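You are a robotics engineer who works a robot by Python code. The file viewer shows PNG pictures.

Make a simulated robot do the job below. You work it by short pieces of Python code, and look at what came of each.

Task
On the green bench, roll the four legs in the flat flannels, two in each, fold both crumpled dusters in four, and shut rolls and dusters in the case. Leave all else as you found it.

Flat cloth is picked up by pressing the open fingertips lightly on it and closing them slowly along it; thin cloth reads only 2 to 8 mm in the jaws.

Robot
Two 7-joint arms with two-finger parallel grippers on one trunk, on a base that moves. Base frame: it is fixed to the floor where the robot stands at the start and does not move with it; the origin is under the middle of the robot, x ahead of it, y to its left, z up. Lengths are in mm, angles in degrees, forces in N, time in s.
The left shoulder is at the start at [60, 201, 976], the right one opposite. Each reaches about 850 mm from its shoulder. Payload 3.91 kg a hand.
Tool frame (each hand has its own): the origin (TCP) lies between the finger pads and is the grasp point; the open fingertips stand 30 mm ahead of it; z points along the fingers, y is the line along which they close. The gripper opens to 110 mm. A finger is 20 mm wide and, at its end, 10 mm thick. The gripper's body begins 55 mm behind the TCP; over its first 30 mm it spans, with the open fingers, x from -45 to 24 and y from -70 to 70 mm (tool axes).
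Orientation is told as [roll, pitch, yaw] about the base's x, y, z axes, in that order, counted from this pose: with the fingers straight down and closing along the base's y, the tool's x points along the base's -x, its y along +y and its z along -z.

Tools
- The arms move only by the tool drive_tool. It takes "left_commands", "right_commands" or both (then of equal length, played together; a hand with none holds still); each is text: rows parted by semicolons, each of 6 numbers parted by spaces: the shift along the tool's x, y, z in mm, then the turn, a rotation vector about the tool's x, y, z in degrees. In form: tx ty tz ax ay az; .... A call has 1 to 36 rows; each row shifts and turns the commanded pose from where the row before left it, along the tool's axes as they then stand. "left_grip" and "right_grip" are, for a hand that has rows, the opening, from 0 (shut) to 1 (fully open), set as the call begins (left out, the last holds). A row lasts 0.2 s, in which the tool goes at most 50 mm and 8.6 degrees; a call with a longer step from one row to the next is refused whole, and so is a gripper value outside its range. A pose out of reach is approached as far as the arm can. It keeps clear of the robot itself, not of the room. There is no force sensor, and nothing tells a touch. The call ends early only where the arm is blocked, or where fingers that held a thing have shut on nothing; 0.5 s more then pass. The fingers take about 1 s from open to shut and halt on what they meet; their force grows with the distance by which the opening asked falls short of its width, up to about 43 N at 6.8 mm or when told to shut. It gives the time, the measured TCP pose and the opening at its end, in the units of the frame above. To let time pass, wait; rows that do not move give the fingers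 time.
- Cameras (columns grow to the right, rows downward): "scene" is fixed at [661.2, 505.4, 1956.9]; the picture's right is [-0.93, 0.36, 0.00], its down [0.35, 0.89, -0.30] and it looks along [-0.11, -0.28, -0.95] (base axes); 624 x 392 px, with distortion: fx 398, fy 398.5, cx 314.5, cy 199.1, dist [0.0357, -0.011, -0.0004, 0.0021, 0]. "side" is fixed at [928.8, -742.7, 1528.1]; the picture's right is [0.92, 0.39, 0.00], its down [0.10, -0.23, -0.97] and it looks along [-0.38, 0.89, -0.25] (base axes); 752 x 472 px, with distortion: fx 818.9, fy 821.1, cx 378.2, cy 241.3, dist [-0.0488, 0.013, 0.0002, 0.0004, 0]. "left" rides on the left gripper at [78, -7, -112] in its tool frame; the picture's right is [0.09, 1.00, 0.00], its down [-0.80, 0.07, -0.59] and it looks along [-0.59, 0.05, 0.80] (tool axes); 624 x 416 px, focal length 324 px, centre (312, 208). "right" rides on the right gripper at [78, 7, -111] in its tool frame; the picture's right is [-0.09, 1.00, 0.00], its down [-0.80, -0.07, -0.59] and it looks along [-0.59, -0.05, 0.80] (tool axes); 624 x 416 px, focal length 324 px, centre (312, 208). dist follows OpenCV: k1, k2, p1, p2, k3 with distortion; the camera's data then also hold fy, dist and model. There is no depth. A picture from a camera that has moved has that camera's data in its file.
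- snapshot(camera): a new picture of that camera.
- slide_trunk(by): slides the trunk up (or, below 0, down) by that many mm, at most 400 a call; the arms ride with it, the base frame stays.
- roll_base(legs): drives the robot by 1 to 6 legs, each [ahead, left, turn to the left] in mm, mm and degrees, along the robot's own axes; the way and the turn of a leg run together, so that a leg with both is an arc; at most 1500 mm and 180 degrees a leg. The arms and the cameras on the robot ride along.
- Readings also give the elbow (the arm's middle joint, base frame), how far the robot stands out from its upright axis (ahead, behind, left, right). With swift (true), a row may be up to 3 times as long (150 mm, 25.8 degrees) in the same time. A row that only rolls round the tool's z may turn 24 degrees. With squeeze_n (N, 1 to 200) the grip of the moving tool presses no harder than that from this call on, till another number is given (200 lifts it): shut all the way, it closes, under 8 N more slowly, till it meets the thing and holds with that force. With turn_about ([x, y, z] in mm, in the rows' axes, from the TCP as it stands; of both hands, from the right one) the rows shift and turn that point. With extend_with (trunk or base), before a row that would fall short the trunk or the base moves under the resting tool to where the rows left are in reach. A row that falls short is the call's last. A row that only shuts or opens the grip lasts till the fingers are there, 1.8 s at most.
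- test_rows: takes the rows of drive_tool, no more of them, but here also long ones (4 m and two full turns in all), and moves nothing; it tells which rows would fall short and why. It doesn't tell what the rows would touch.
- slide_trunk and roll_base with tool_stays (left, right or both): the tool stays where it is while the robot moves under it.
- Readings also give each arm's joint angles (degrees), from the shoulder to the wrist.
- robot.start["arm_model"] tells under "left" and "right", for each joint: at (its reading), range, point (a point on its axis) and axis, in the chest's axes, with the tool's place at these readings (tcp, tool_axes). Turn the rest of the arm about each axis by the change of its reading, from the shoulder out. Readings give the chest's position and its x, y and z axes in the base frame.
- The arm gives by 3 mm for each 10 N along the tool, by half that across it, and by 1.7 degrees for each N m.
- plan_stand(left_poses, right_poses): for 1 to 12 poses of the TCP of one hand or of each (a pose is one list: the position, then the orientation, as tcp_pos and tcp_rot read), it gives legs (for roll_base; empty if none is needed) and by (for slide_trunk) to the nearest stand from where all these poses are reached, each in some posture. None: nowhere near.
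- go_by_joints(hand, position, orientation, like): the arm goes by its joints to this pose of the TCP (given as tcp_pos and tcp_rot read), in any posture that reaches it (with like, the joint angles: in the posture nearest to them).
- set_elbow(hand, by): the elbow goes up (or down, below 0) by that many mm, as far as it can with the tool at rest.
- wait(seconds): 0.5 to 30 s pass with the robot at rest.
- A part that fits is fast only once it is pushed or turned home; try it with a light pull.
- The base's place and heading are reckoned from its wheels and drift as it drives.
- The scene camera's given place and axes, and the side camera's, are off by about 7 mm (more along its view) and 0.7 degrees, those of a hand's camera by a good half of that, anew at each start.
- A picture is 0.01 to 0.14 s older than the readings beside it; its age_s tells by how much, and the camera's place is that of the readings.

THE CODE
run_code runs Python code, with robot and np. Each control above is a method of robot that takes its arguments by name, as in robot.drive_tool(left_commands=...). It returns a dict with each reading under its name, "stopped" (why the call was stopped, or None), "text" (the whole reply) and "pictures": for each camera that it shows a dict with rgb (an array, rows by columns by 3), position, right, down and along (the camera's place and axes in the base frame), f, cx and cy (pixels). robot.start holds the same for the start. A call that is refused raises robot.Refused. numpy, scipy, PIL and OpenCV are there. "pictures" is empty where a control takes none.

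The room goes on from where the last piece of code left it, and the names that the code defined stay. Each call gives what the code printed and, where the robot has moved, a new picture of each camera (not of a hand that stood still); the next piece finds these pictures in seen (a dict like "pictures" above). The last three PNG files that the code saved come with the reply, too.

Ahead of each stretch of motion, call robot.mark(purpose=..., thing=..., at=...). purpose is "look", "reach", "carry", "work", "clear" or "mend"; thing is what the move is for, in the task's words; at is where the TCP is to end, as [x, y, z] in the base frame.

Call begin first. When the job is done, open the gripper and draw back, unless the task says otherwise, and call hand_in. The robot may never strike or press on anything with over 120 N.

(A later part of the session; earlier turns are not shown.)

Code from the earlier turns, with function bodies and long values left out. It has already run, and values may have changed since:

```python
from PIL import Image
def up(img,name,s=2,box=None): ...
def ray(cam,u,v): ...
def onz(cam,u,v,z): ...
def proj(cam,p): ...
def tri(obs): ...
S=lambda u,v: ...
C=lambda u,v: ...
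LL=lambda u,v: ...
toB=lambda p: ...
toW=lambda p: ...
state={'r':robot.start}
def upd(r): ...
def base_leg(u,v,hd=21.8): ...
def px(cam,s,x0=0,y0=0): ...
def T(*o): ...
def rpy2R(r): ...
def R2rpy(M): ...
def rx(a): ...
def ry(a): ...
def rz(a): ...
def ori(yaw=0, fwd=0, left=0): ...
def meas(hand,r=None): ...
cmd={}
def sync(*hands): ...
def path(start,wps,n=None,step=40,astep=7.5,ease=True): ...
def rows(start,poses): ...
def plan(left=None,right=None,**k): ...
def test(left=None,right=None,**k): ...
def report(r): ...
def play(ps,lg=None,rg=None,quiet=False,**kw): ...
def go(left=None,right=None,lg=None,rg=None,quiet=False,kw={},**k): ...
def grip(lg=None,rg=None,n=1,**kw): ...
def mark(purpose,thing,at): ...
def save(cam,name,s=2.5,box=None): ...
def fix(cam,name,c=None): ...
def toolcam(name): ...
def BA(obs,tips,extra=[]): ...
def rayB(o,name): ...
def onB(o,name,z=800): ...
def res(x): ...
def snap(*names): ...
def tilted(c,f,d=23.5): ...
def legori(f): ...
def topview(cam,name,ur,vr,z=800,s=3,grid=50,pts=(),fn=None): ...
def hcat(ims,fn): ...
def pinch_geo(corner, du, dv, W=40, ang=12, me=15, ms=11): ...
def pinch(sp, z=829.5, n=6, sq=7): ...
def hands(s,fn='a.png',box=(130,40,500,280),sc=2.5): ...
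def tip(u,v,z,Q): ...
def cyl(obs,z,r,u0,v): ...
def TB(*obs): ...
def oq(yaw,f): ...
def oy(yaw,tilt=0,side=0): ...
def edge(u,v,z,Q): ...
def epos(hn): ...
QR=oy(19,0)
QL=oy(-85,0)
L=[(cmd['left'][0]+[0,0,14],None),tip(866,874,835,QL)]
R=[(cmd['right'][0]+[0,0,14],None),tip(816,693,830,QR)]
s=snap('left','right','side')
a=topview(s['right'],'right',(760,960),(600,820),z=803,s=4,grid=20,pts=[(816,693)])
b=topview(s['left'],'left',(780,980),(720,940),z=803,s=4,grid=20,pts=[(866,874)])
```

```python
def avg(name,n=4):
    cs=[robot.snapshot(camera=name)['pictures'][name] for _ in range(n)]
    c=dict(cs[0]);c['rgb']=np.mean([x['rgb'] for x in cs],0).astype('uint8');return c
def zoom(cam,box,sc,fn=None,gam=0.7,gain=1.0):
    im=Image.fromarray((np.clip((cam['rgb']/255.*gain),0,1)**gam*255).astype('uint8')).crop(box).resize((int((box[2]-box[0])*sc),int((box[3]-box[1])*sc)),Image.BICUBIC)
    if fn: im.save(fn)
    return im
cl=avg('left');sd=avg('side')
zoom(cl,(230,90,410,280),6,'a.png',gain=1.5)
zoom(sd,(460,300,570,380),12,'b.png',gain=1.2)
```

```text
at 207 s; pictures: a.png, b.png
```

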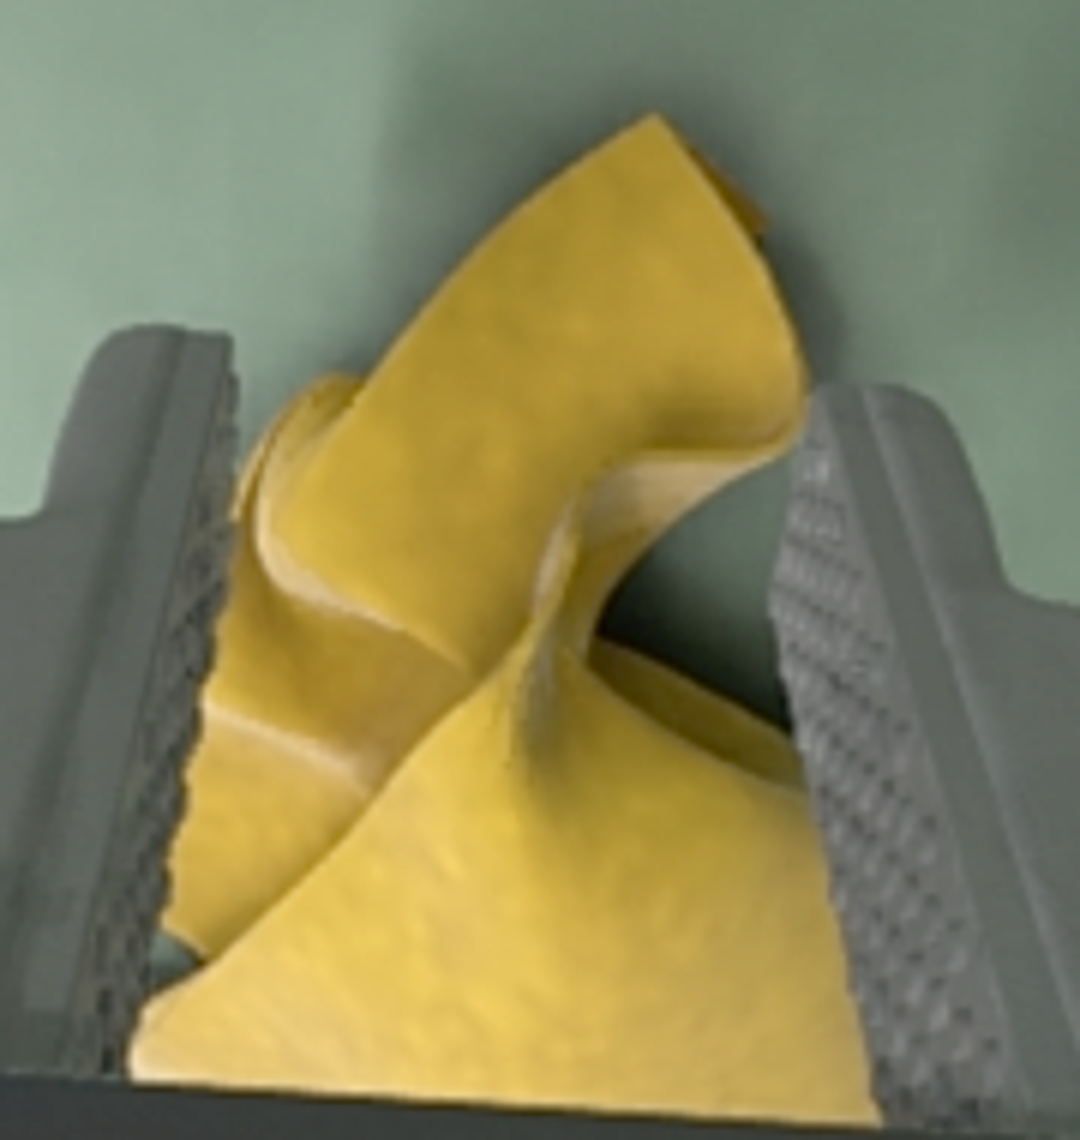

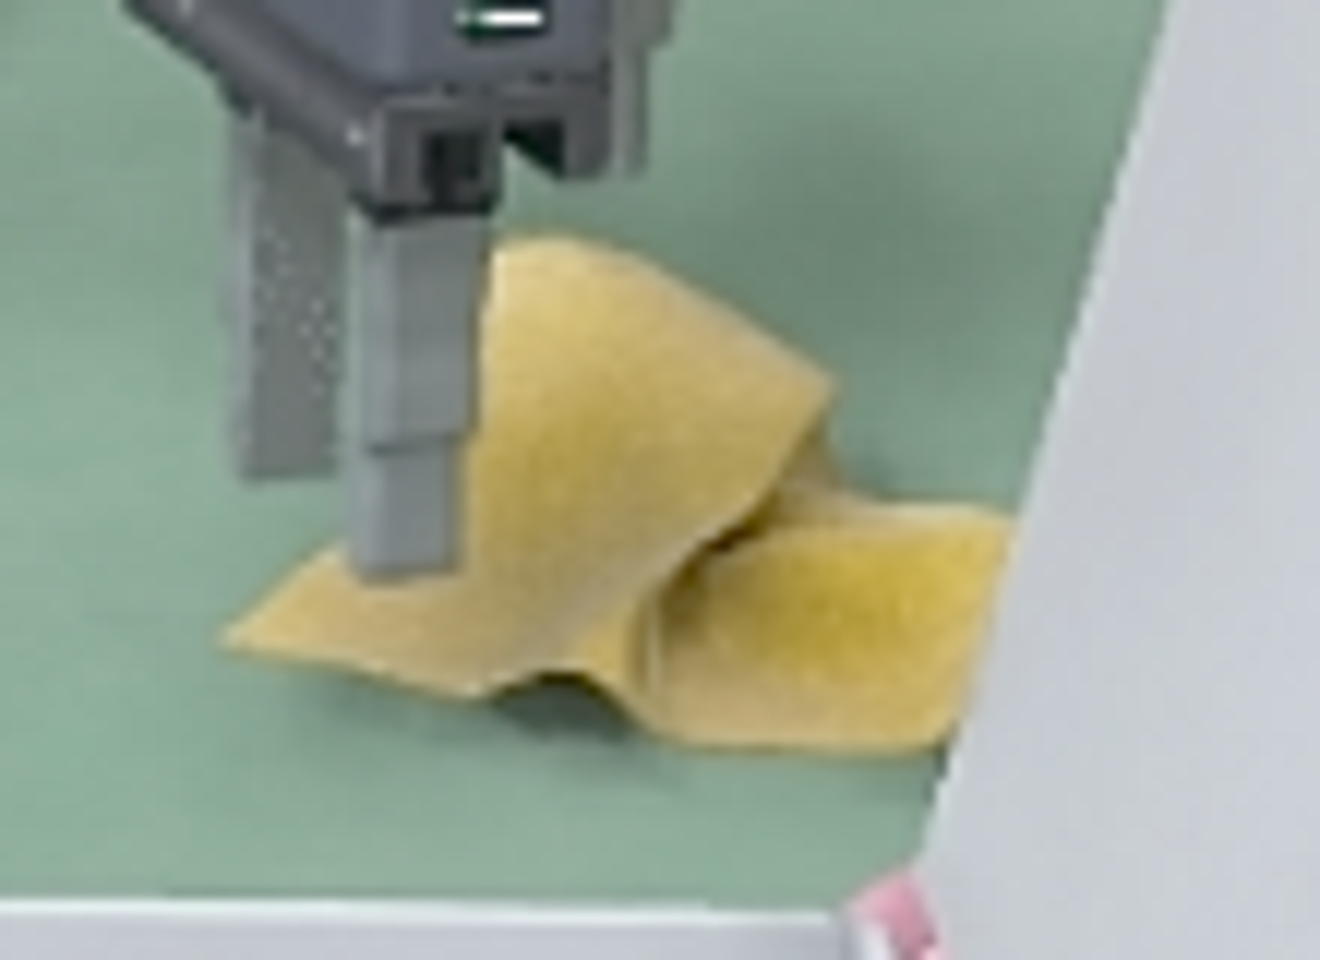

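```python
QR=oy(9,0);QL=oy(-97,0)
mark('reach','yellow duster corners',[823,706,830])
L=[tip(876,878,824,QL),tip(876,878,800.0,QL)]
R=[tip(823,706,818,QR),tip(823,706,800.6,QR)]
r=go(left=L,right=R,lg=52,step=20)
s1=snap('left','right')
r=grip(0,0,n=8,squeeze_n=15)
s=snap('left','right','side')
hands(s1,'a.png');hands(s,'b.png')
```

```text
t=208.2 stopped=None
 left p=[875.9 878.5 830.9] err=[-0.1  0.5  0.9] aerr=0.3 grip=52.2 q=[ -9  73  -9  28 -12  81 -89] elb=[ 569  923 1086]
 right p=[822.4 705.8 832.3] err=[-0.6 -0.2  1.7] aerr=0.2 grip=41.6 q=[-19  69  -2  44 -18  74  15] elb=[ 545  587 1125]
t=213.3 stopped=None
 left p=[875.6 878.9 831.2] err=[-0.4  0.9  1.2] aerr=0.3 grip=2.9 q=[ -9  73  -9  29 -12  81 -89] elb=[ 568  923 1087]
 right p=[822.2 705.7 832.3] err=[-0.8 -0.3  1.7] aerr=0.3 grip=2.6 q=[-19  68  -2  45 -18  73  15] elb=[ 544  586 1128]
at 213 s; pictures: scene, right, left, side, a.png, b.png
```

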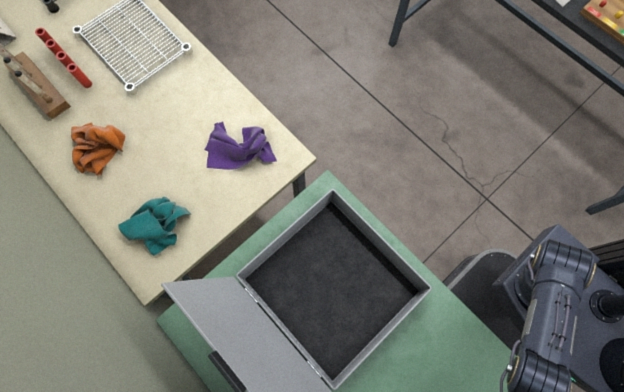

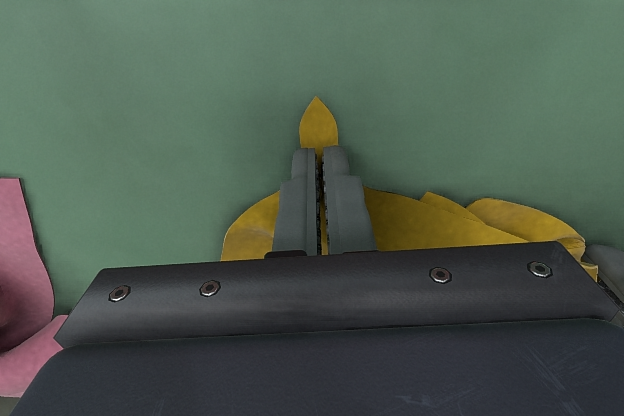

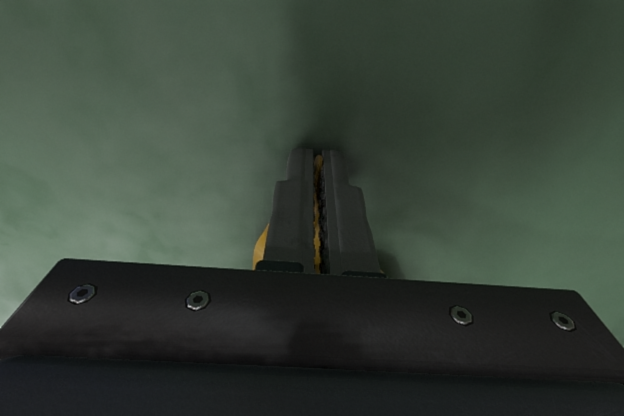

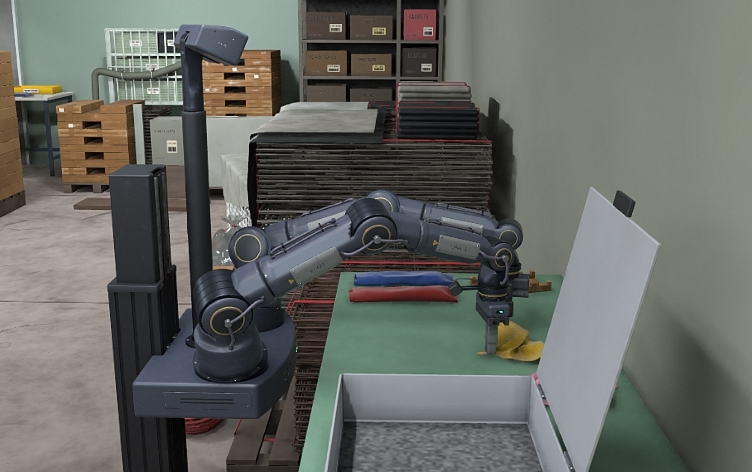

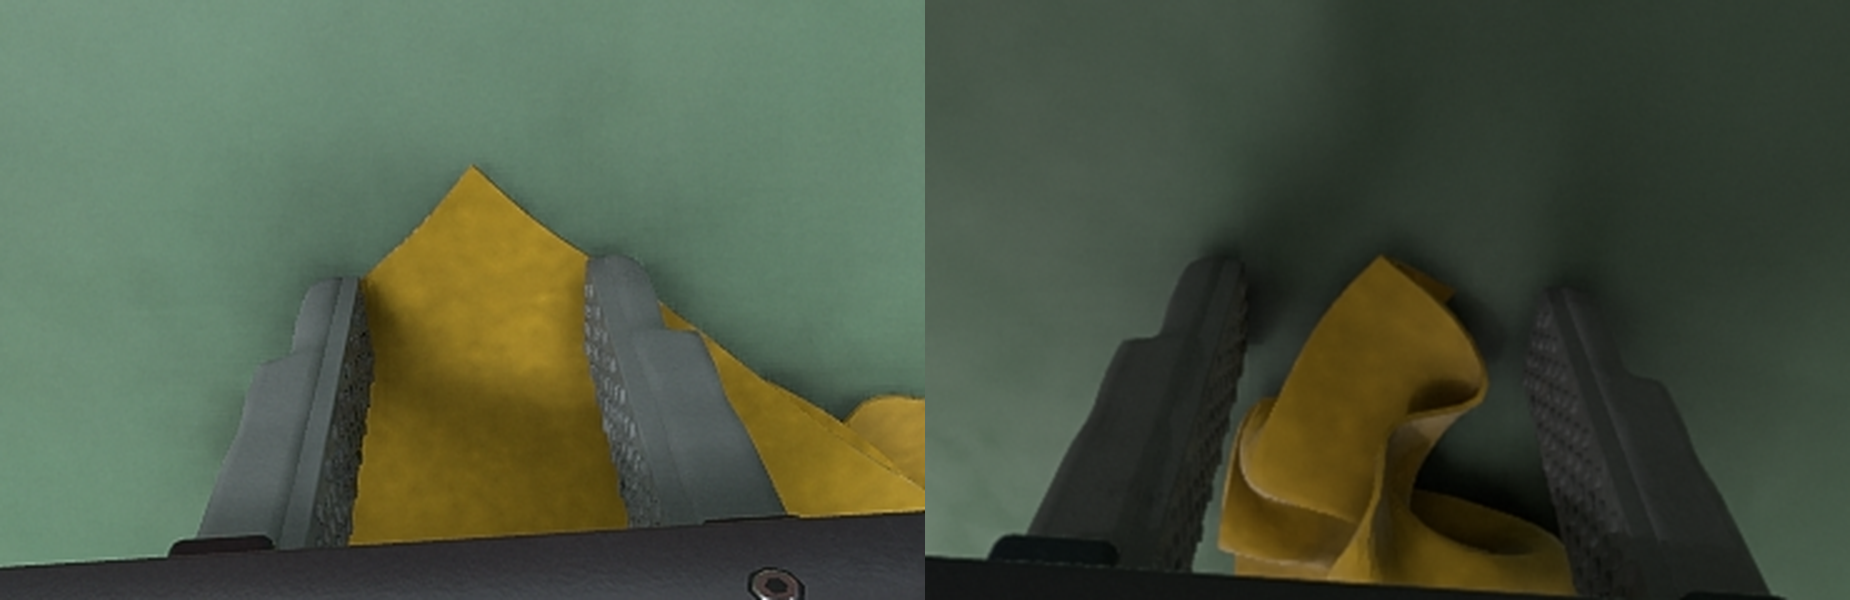

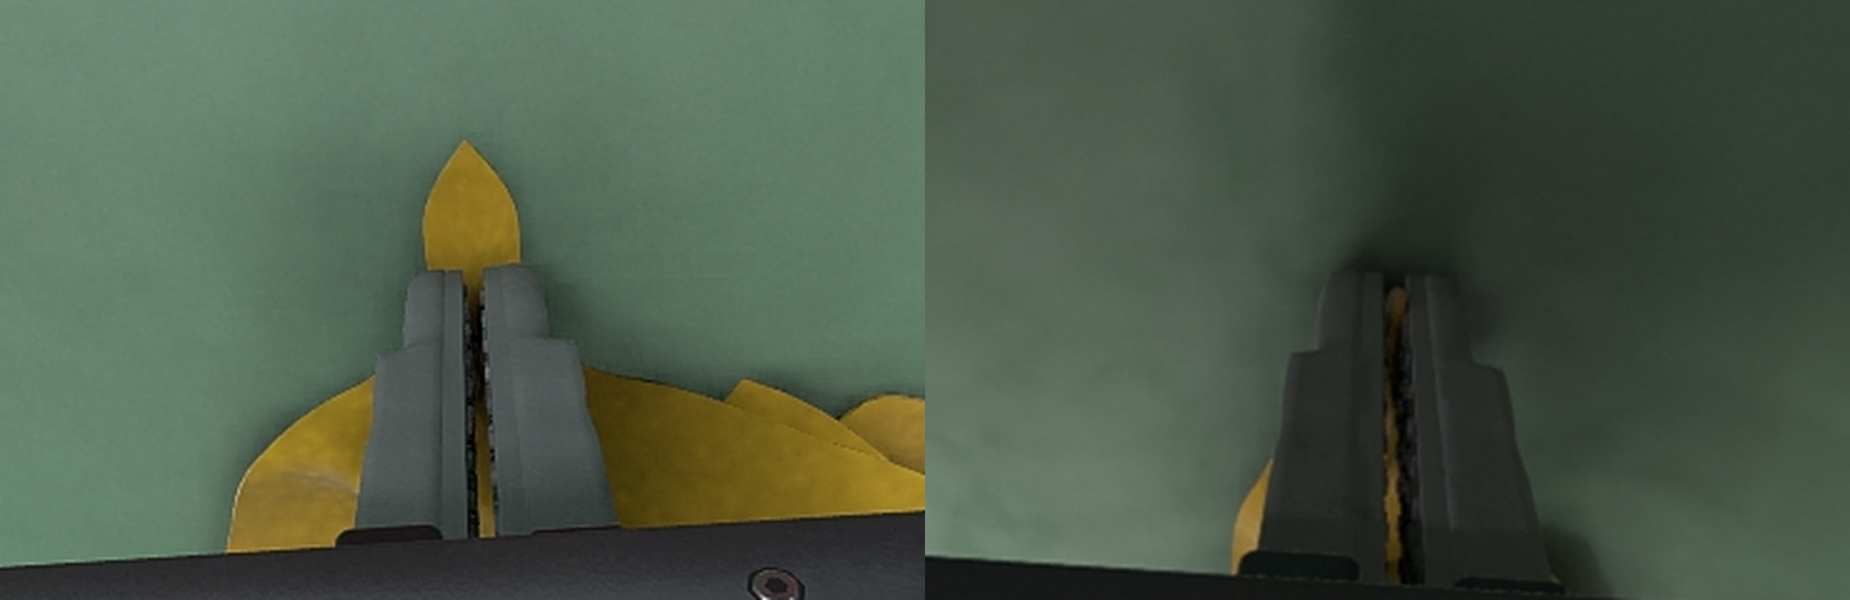

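```python
QR=oy(45,0);QL=oy(-75,0)
L=[tip(866,882,850,oy(-95,0)),tip(790,908,1010,oy(-85,0)),tip(660,930,1085,QL)]
R=[tip(820,708,850,oy(12,0)),tip(770,729,1010,oy(28,0)),tip(660,748,1085,QR)]
print(test(L,R,step=35))
mark('work','yellow duster, lift it open',[660,840,1115])
r=go(left=L,right=R,step=35)
s=snap('left','right','side')
hcat([zoom(s[k],(0,0,624,300),1.5,gam=.8) for k in ('right','left')],'a.png')
zoom(s['side'],(330,130,570,400),4,'b.png')
```

```text
every row is in reach
t=216.3 stopped=None
 left p=[ 659.6  929.9 1115.3] err=[-0.4 -0.1  0.3] aerr=0.2 grip=2.9 q=[-28  20 -16  70 -14  95 -63] elb=[ 354  995 1292]
 right p=[ 659.2  748.1 1114.5] err=[-0.8  0.1 -0.5] aerr=0.1 grip=2.2 q=[-36  38   5  55 -19 100  -6] elb=[ 416  556 1267]
at 217 s; pictures: scene, right, left, side, a.png, b.png
```

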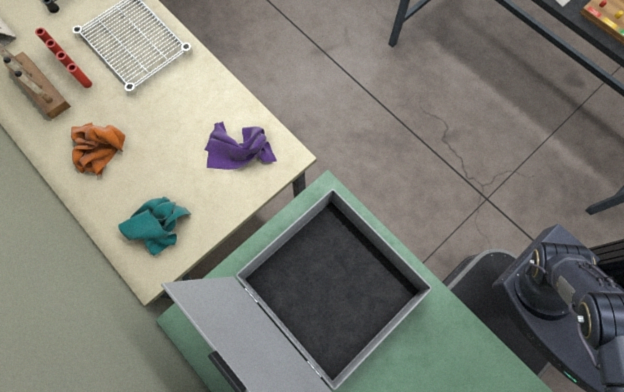

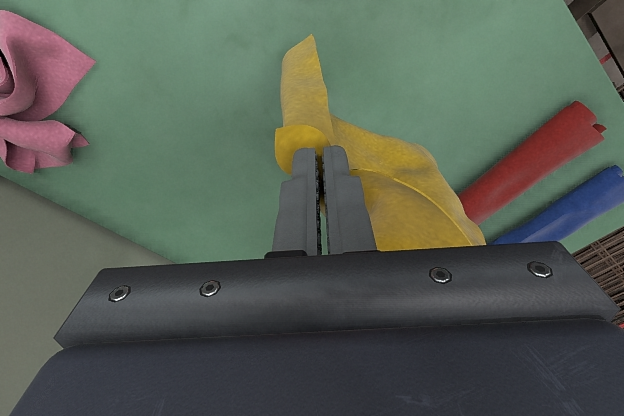

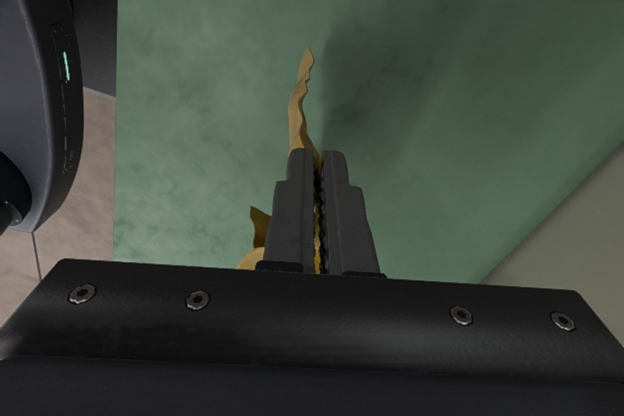

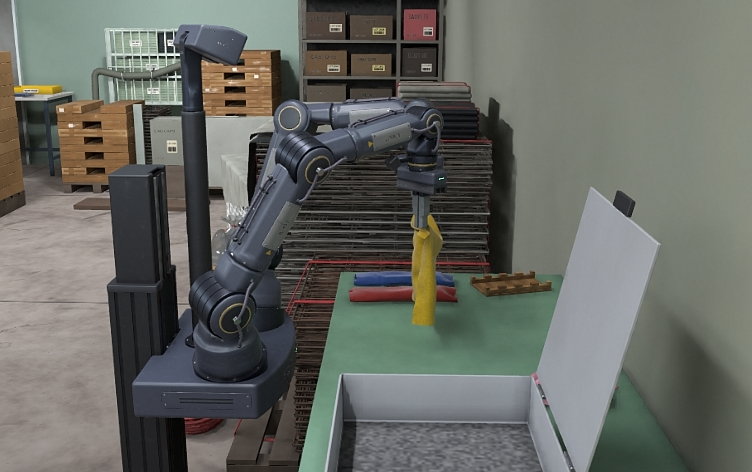

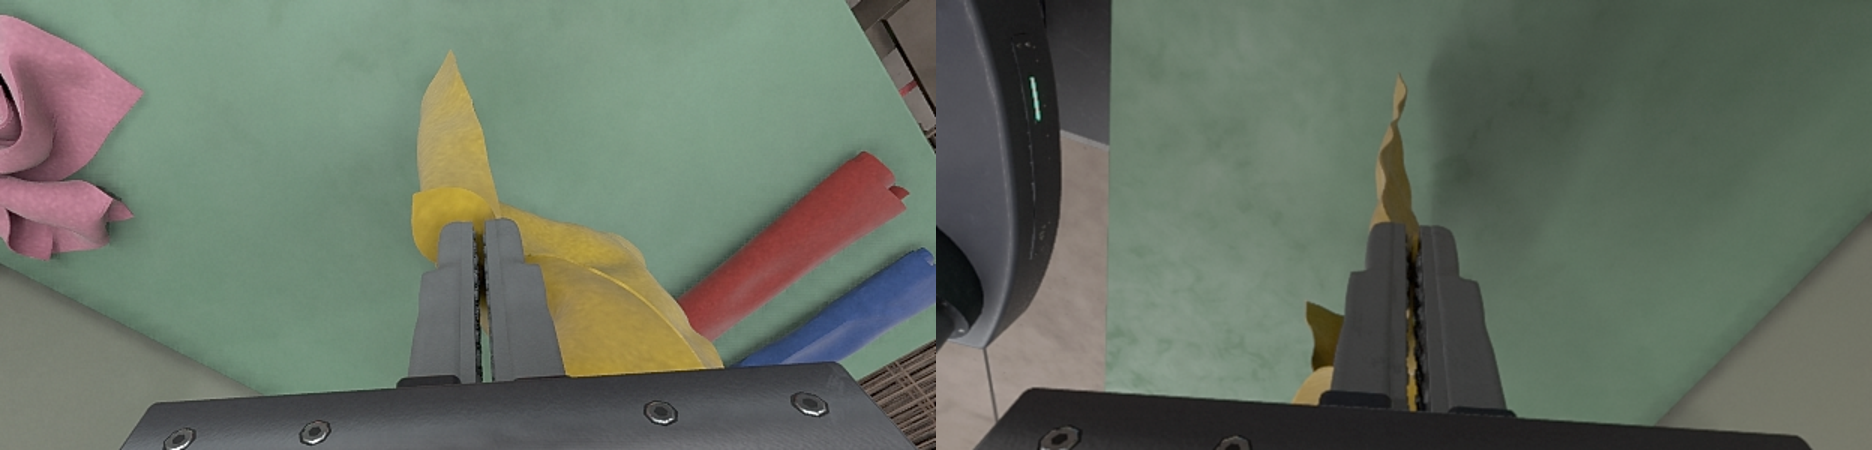

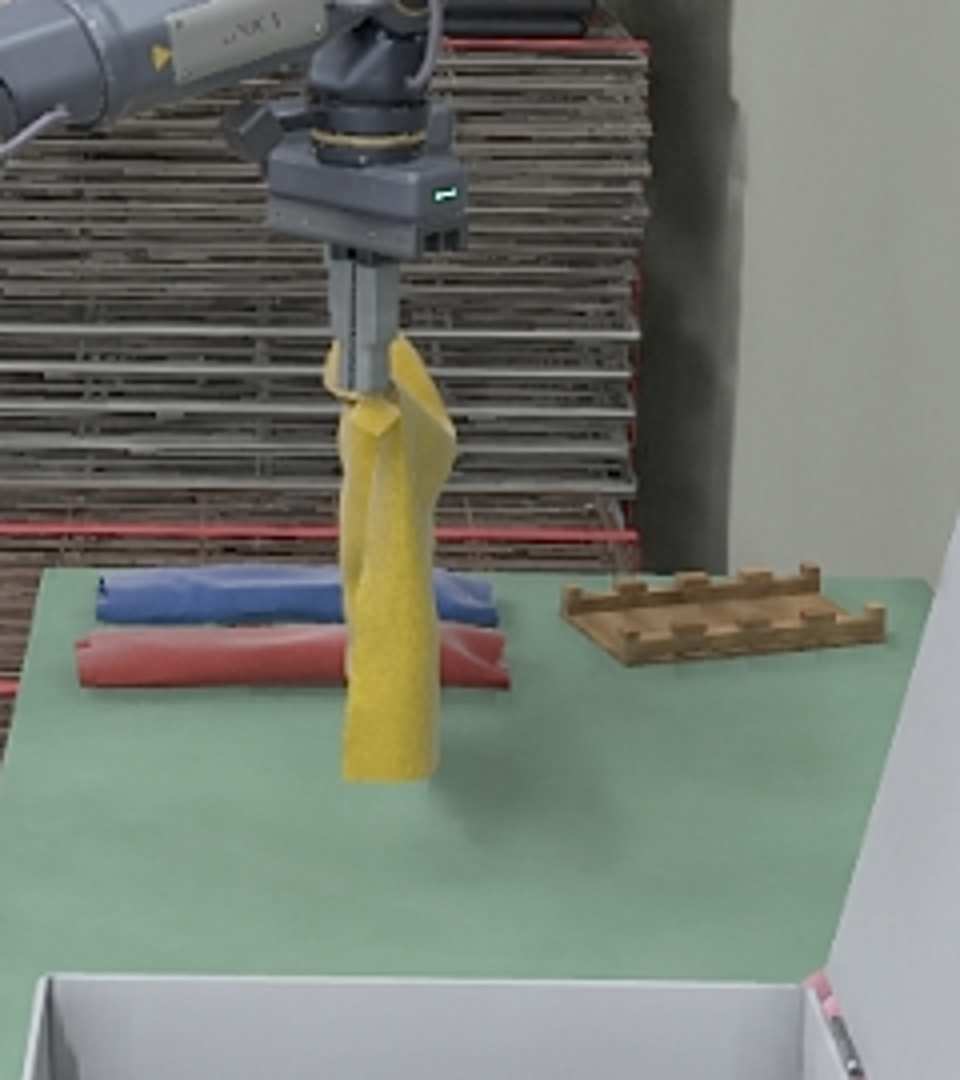

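```python
cr=avg('right');cl=avg('left');sd=avg('side')
zoom(cr,(230,20,510,270),4,'a.png',gam=1)
zoom(cl,(200,20,420,280),4,'b.png',gain=1.4)
zoom(sd,(395,200,465,340),8,'c.png',gam=1)
def projB(p,cam,name):
    c=fix(cam,name);Pw=toW(np.array(p,float))-c['position']
    x,y,w=Pw@c['right'],Pw@c['down'],Pw@c['along'];x/=w;y/=w
    k=c.get('dist',np.zeros(5));r2=x*x+y*y;f_=1+k[0]*r2+k[1]*r2*r2
    xd=x*f_+2*k[2]*x*y+k[3]*(r2+2*x*x);yd=y*f_+k[2]*(r2+2*y*y)+2*k[3]*x*y
    return np.array([xd*c['f']+c['cx'],yd*c.get('fy',c['f'])+c['cy']])
print(TB(('right',(cr,311,35)),('side',(sd,412,324))))
print(TB(('left',(cl,251,206)),('side',(sd,412,324))))
for z in (820,835,850,870): print(z,onB((cl,309,48),'left',z),projB(onB((cl,309,48),'left',z),sd,'side'),projB(onB((cl,309,48),'left',z),cr,'right'))
```

```text
(array([645. , 730.1, 858.7]), [0.6, 0.6])
(array([644.7, 726.9, 859.8]), [0.4, 0.4])
820 [655.  931.3 820. ] [413.8 310. ] [420.5 143.8]
835 [654.1 933.9 835. ] [413.5 304.1] [425.3 149.5]
850 [653.3 936.5 850. ] [413.2 298.2] [430.4 155.6]
870 [652.2 940.  870. ] [412.9 290.2] [437.6 164.2]
at 221 s; pictures: a.png, b.png, c.png
```

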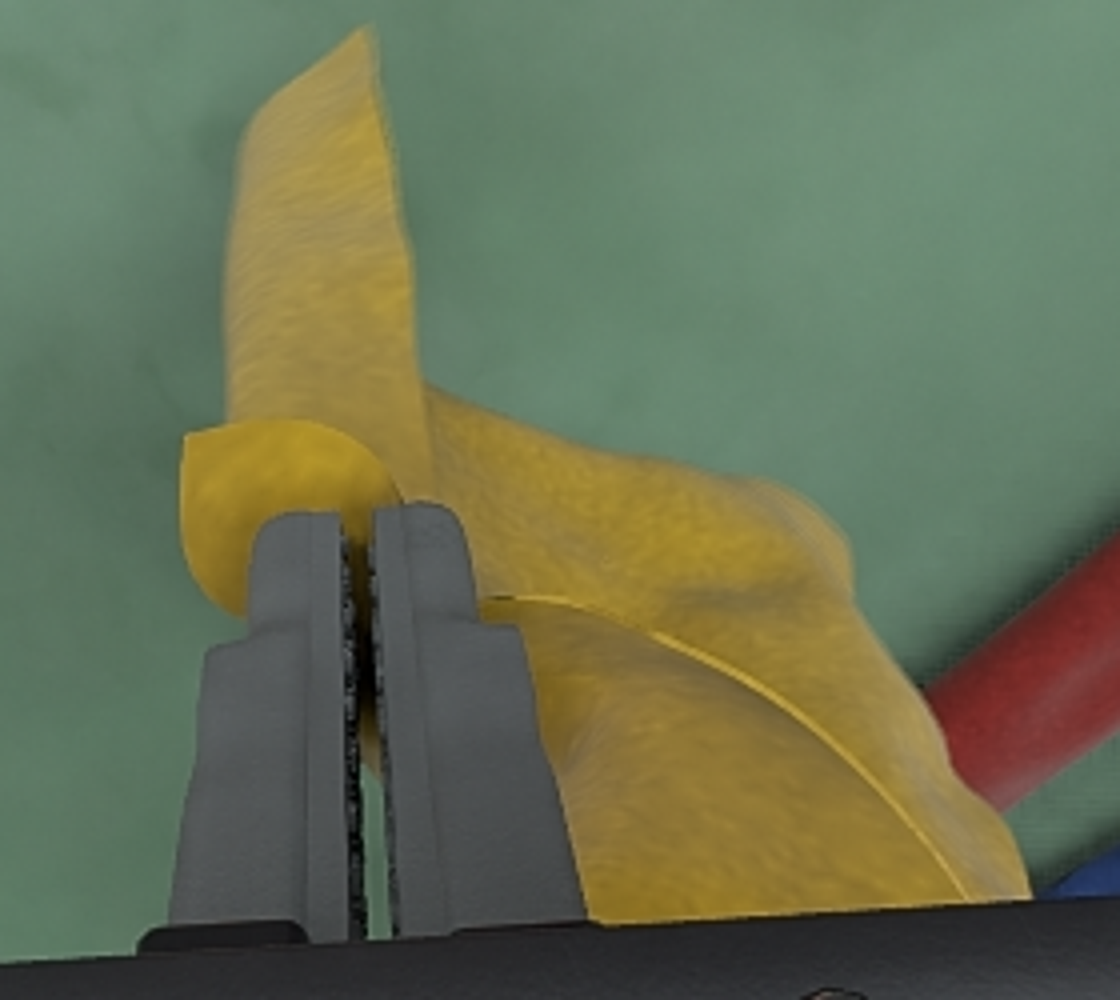

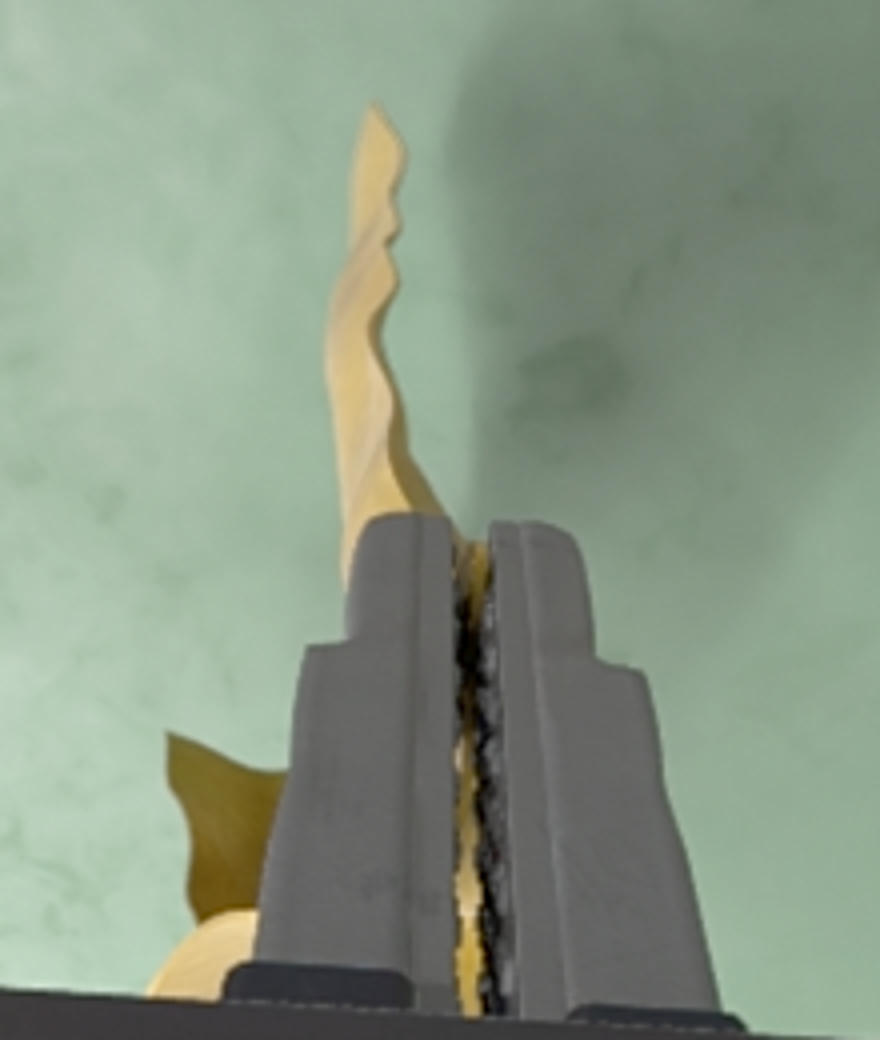

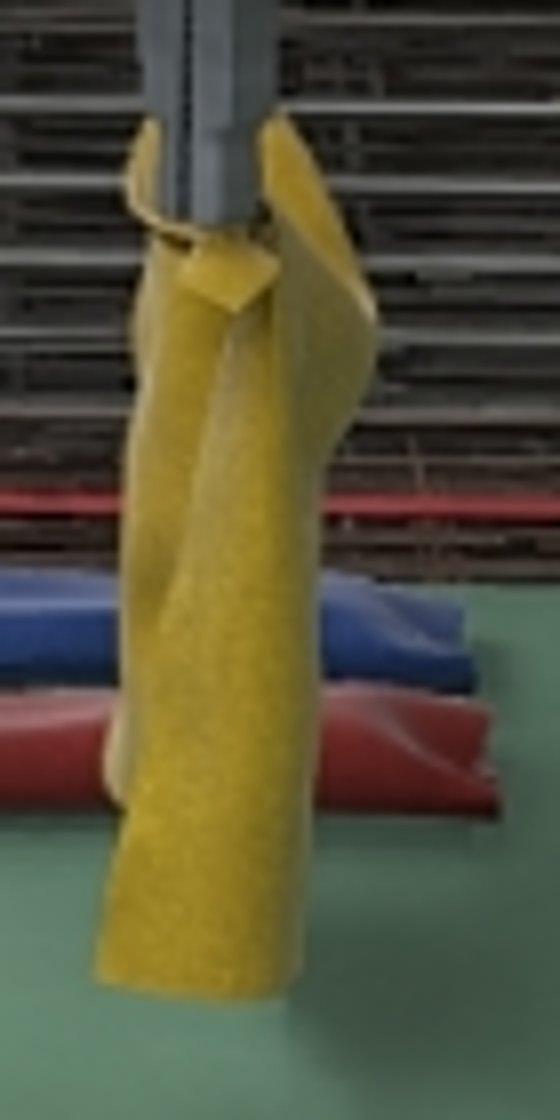

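```python
QR=oy(85,0);QL=oy(-90,0)
mark('work','yellow duster, stretch and lay it flat',[560,840,1085])
L=[tip(560,941,1056,QL)];R=[tip(560,739,1056,QR)]
print(test(L,R,step=30))
r=go(left=L,right=R,step=25)
s=snap('left','right','side')
hcat([zoom(s[k],(150,0,500,280),2.5,gam=.8) for k in ('right','left')],'a.png')
zoom(s['side'],(320,180,480,380),5,'b.png')
```

```text
every row is in reach
t=223.9 stopped=None
 left p=[ 559.7  941.3 1086.2] err=[-0.3  0.3  0.2] aerr=0.3 grip=2.9 q=[-30   2 -12  95 -19  89 -70] elb=[ 263 1046 1296]
 right p=[ 559.   739.  1085.5] err=[-1.   0.  -0.5] aerr=0.1 grip=2.2 q=[-34  24  15  83 -19  90 -35] elb=[ 358  497 1293]
at 224 s; pictures: scene, right, left, side, a.png, b.png
```

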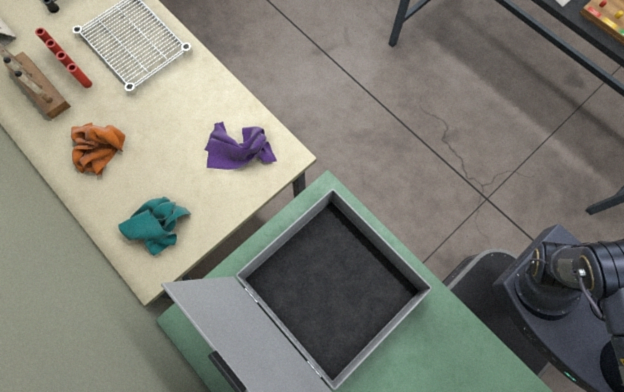

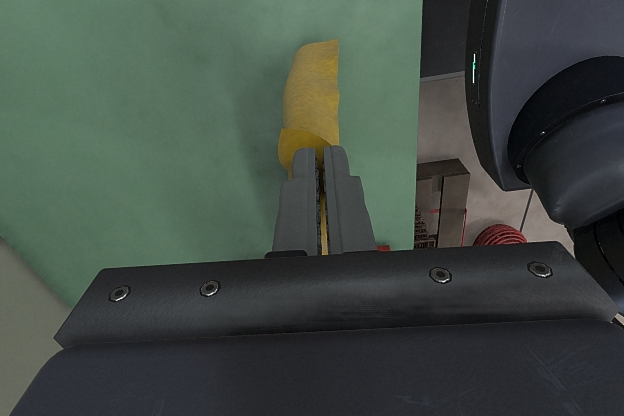

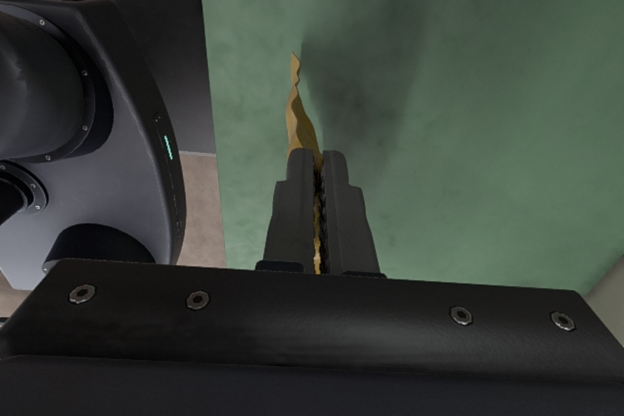

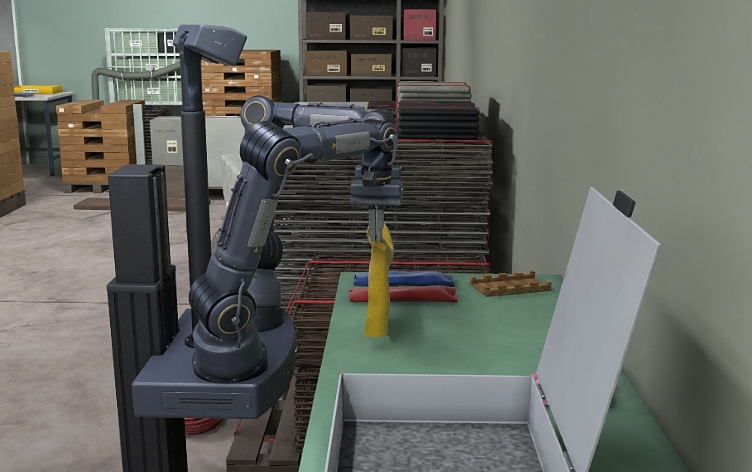

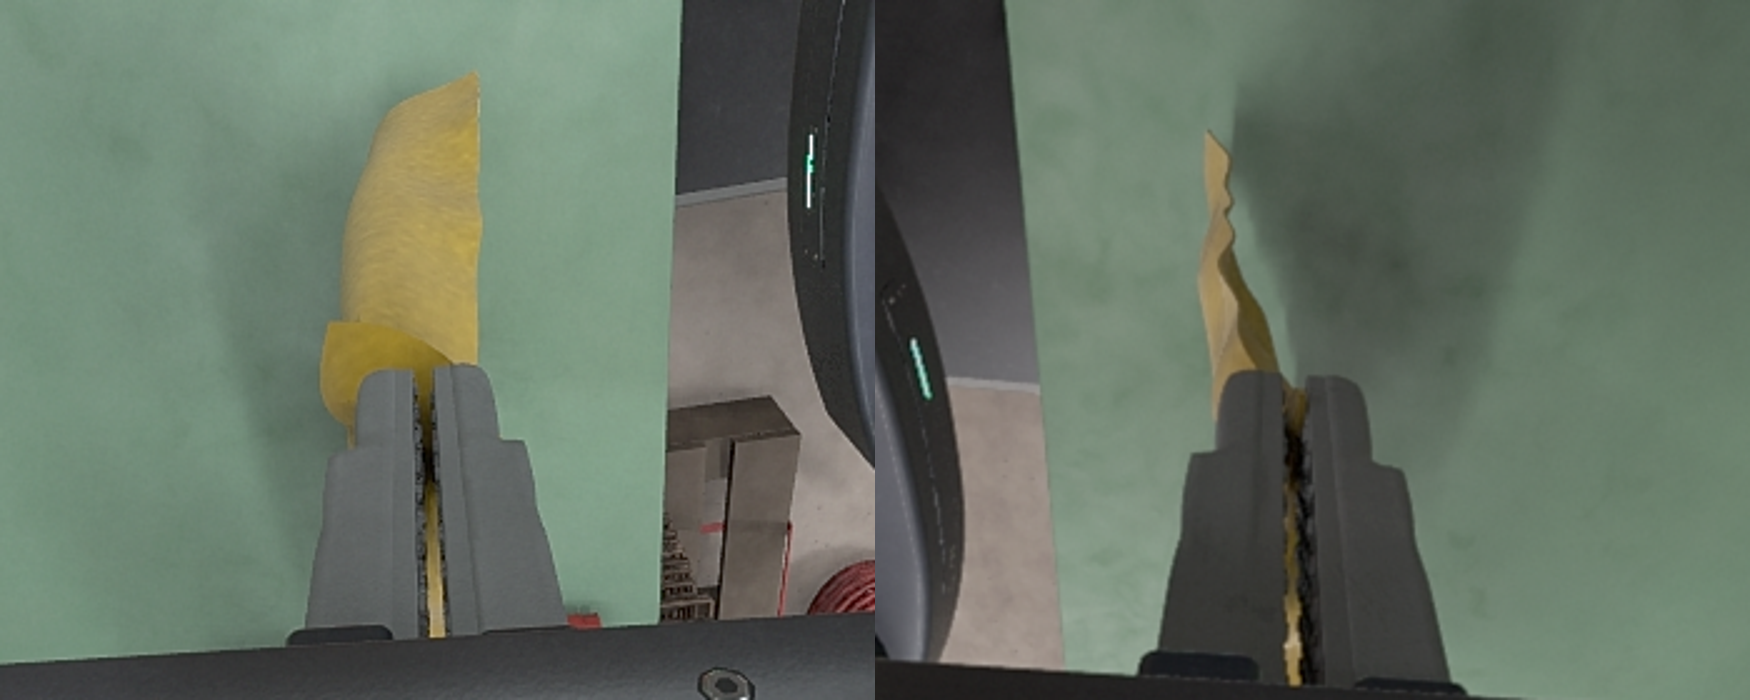

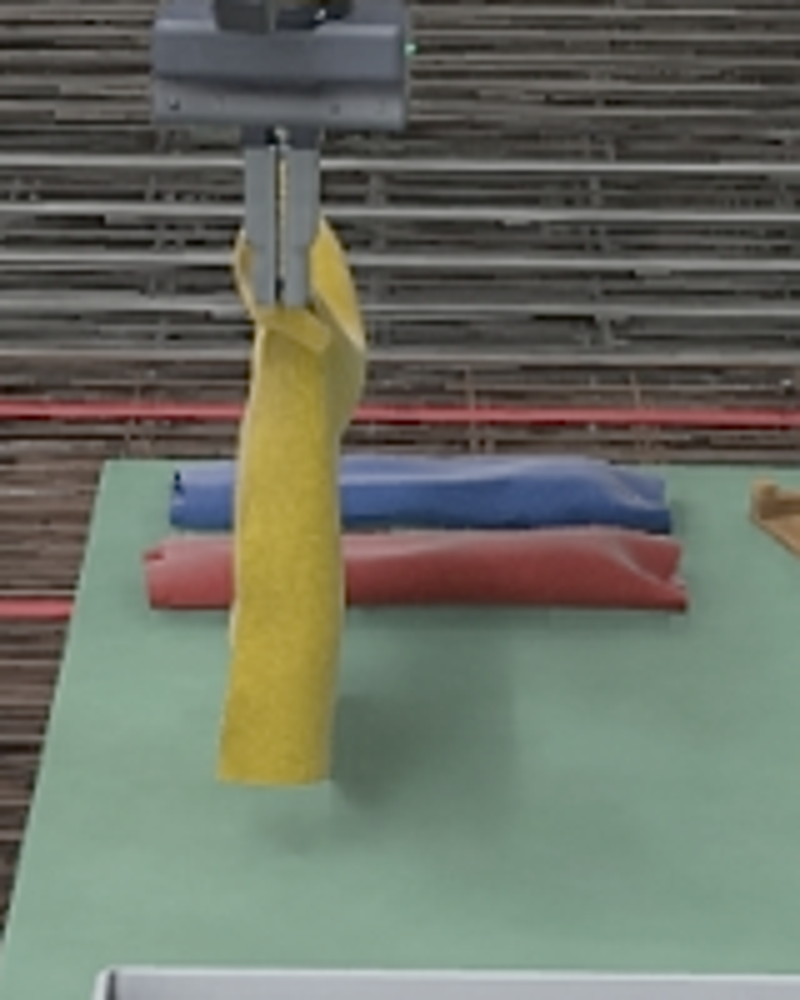

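```python
mark('work','yellow duster, lay it flat',[815,840,875])
def pair(u,z,vl,vr,QL,QR): return tip(u,vl,z,QL),tip(u,vr,z,QR)
W=[pair(605,1026,944,736,QL,QR),pair(680,960,946,734,QL,oy(88,0)),pair(760,885,946,734,QL,oy(90,0)),pair(815,845,946,734,QL,oy(90,0))]
L=[w[0] for w in W];R=[w[1] for w in W]
print(test(L,R,step=25))
r=go(left=L,right=R,step=25)
s=snap('left','right','side')
a=topview(s['right'],'right',(540,880),(660,900),z=803,s=3,grid=20)
b=topview(s['left'],'left',(540,880),(780,1020),z=803,s=3,grid=20)
hcat([b,a],'a.png')
zoom(s['side'],(340,260,540,380),7,'b.png',gam=.9)
```

```text
every row is in reach
t=228.0 stopped=None
 left p=[814.5 946.1 875. ] err=[-0.5  0.1  0. ] aerr=0.1 grip=2.9 q=[ -9  53 -15  57  -8  71 -87] elb=[ 516  963 1183]
 right p=[813.6 733.7 874.2] err=[-1.4 -0.3 -0.8] aerr=0.1 grip=2.2 q=[-19  68   9  42 -27  81 -61] elb=[ 542  582 1132]
at 228 s; pictures: scene, right, left, side, a.png, b.png
```

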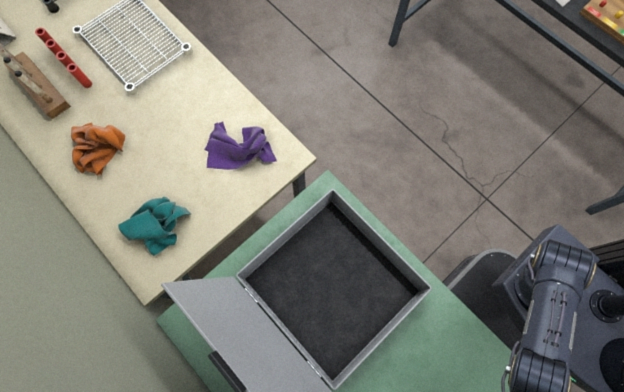

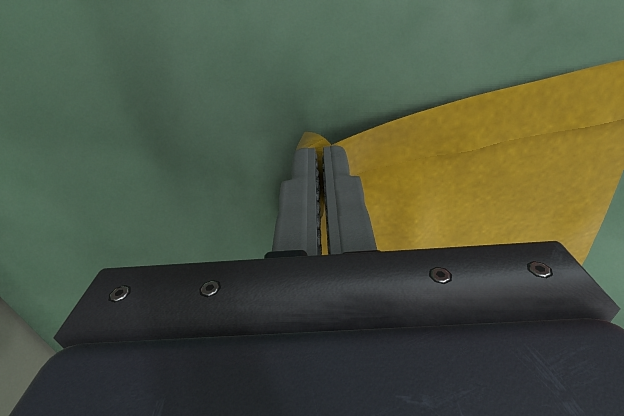

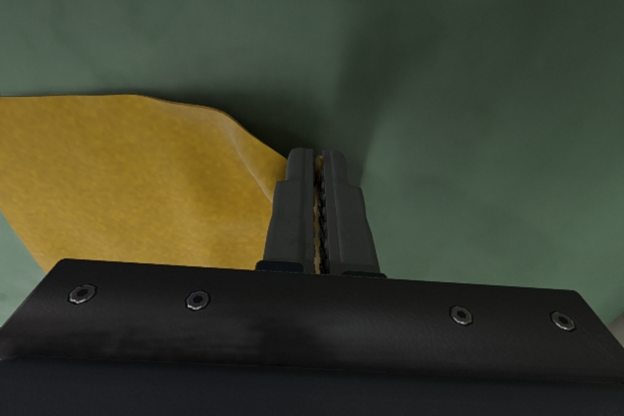

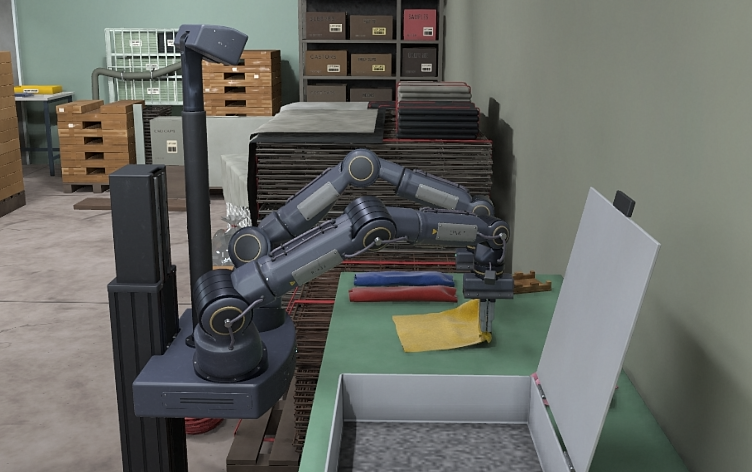

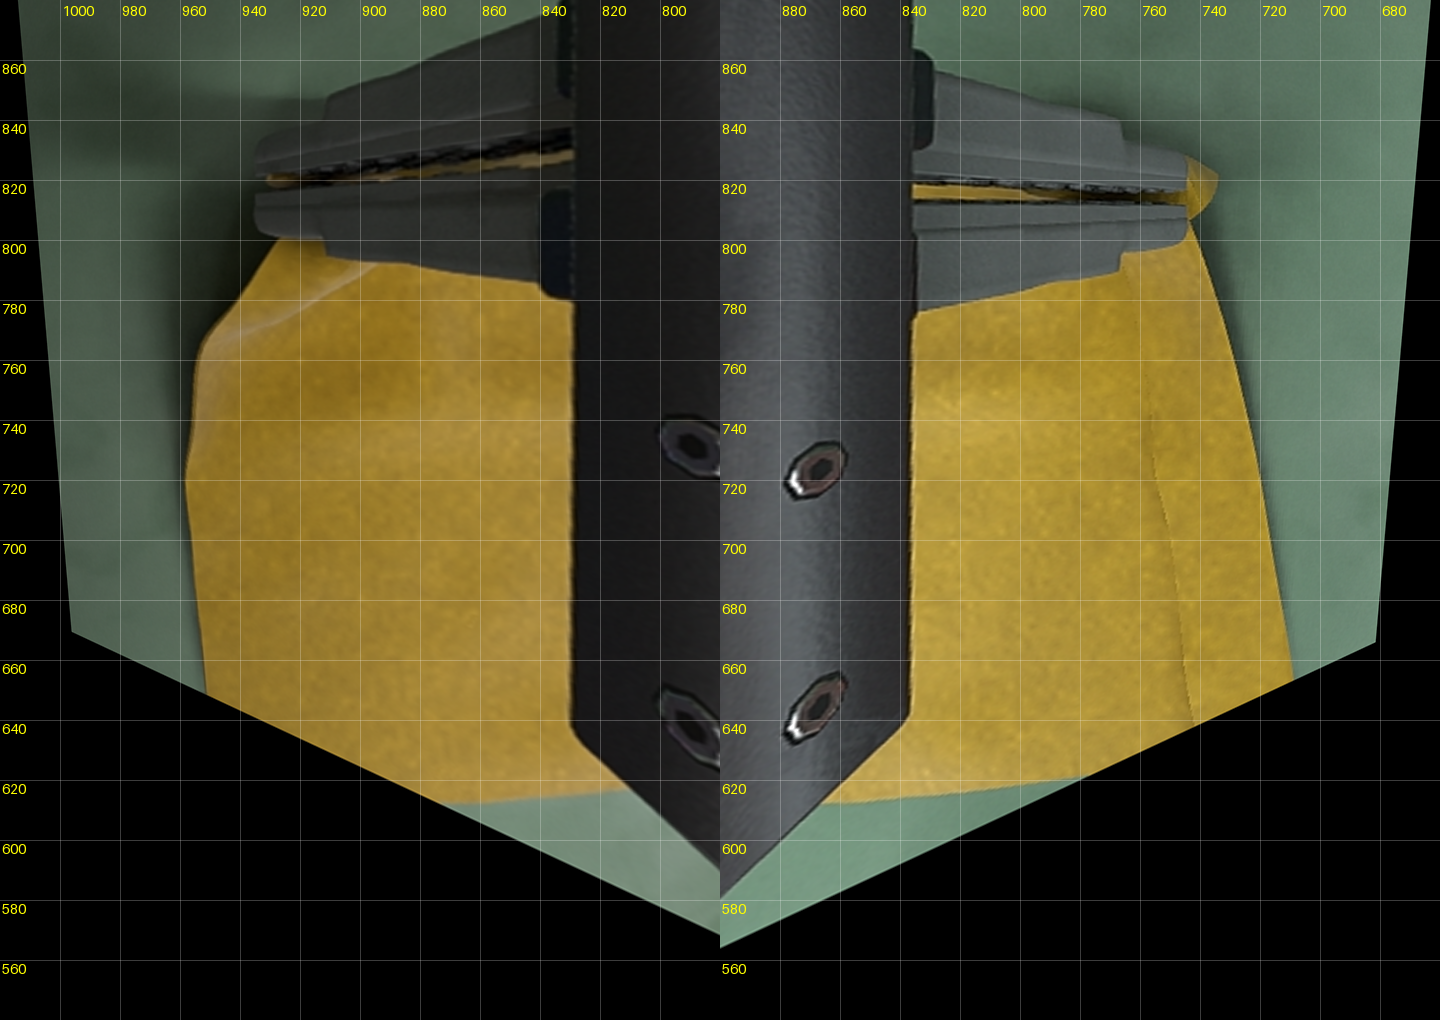

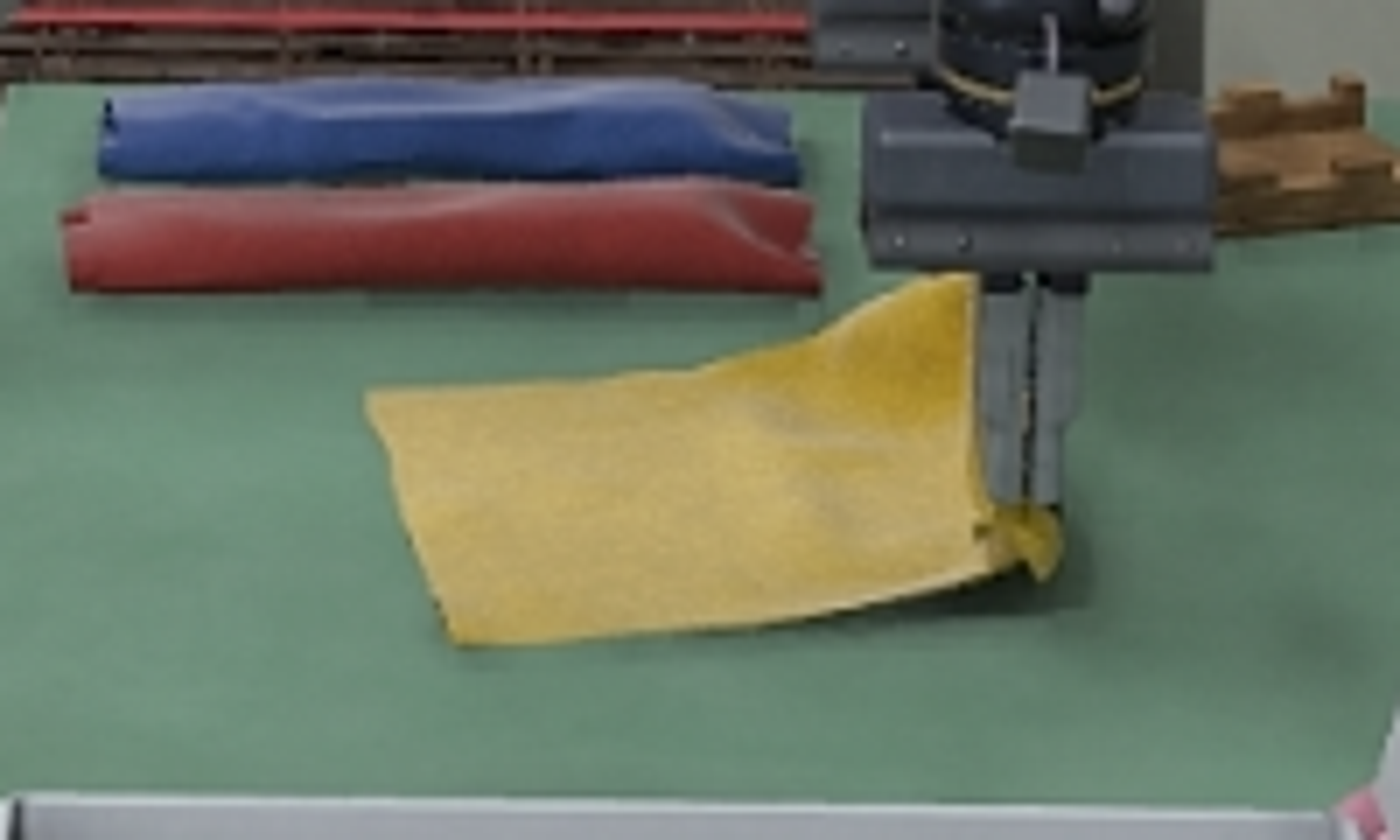

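```python
QR=oy(90,0);QL=oy(-90,0)
mark('mend','yellow duster, folded side strip',[815,790,1086])
W=[pair(818,940,925,711,QL,QR),pair(815,1058,897,681,QL,QR)]
L=[w[0] for w in W];R=[w[1] for w in W]
t=test(L,R,step=35);print(t)
if 'every row' in t:
    r=go(left=L,right=R,step=35)
    s=snap('left','right','side')
    hcat([zoom(s[k],(150,0,500,280),2.5,gam=.8) for k in ('right','left')],'a.png')
    zoom(s['side'],(420,180,580,380),5,'b.png')
```

```text
right hand would fall short: row 7 (row 7: joint 4, 6 at its end (1 is at the shoulder); short by 13.0 mm and 2.0 degrees; the last pose is in reach with the trunk moved by 50.0 mm; with extend_with the robot looks for a place from which the rows are in reach)
at 228 s; pictures: scene, side
```

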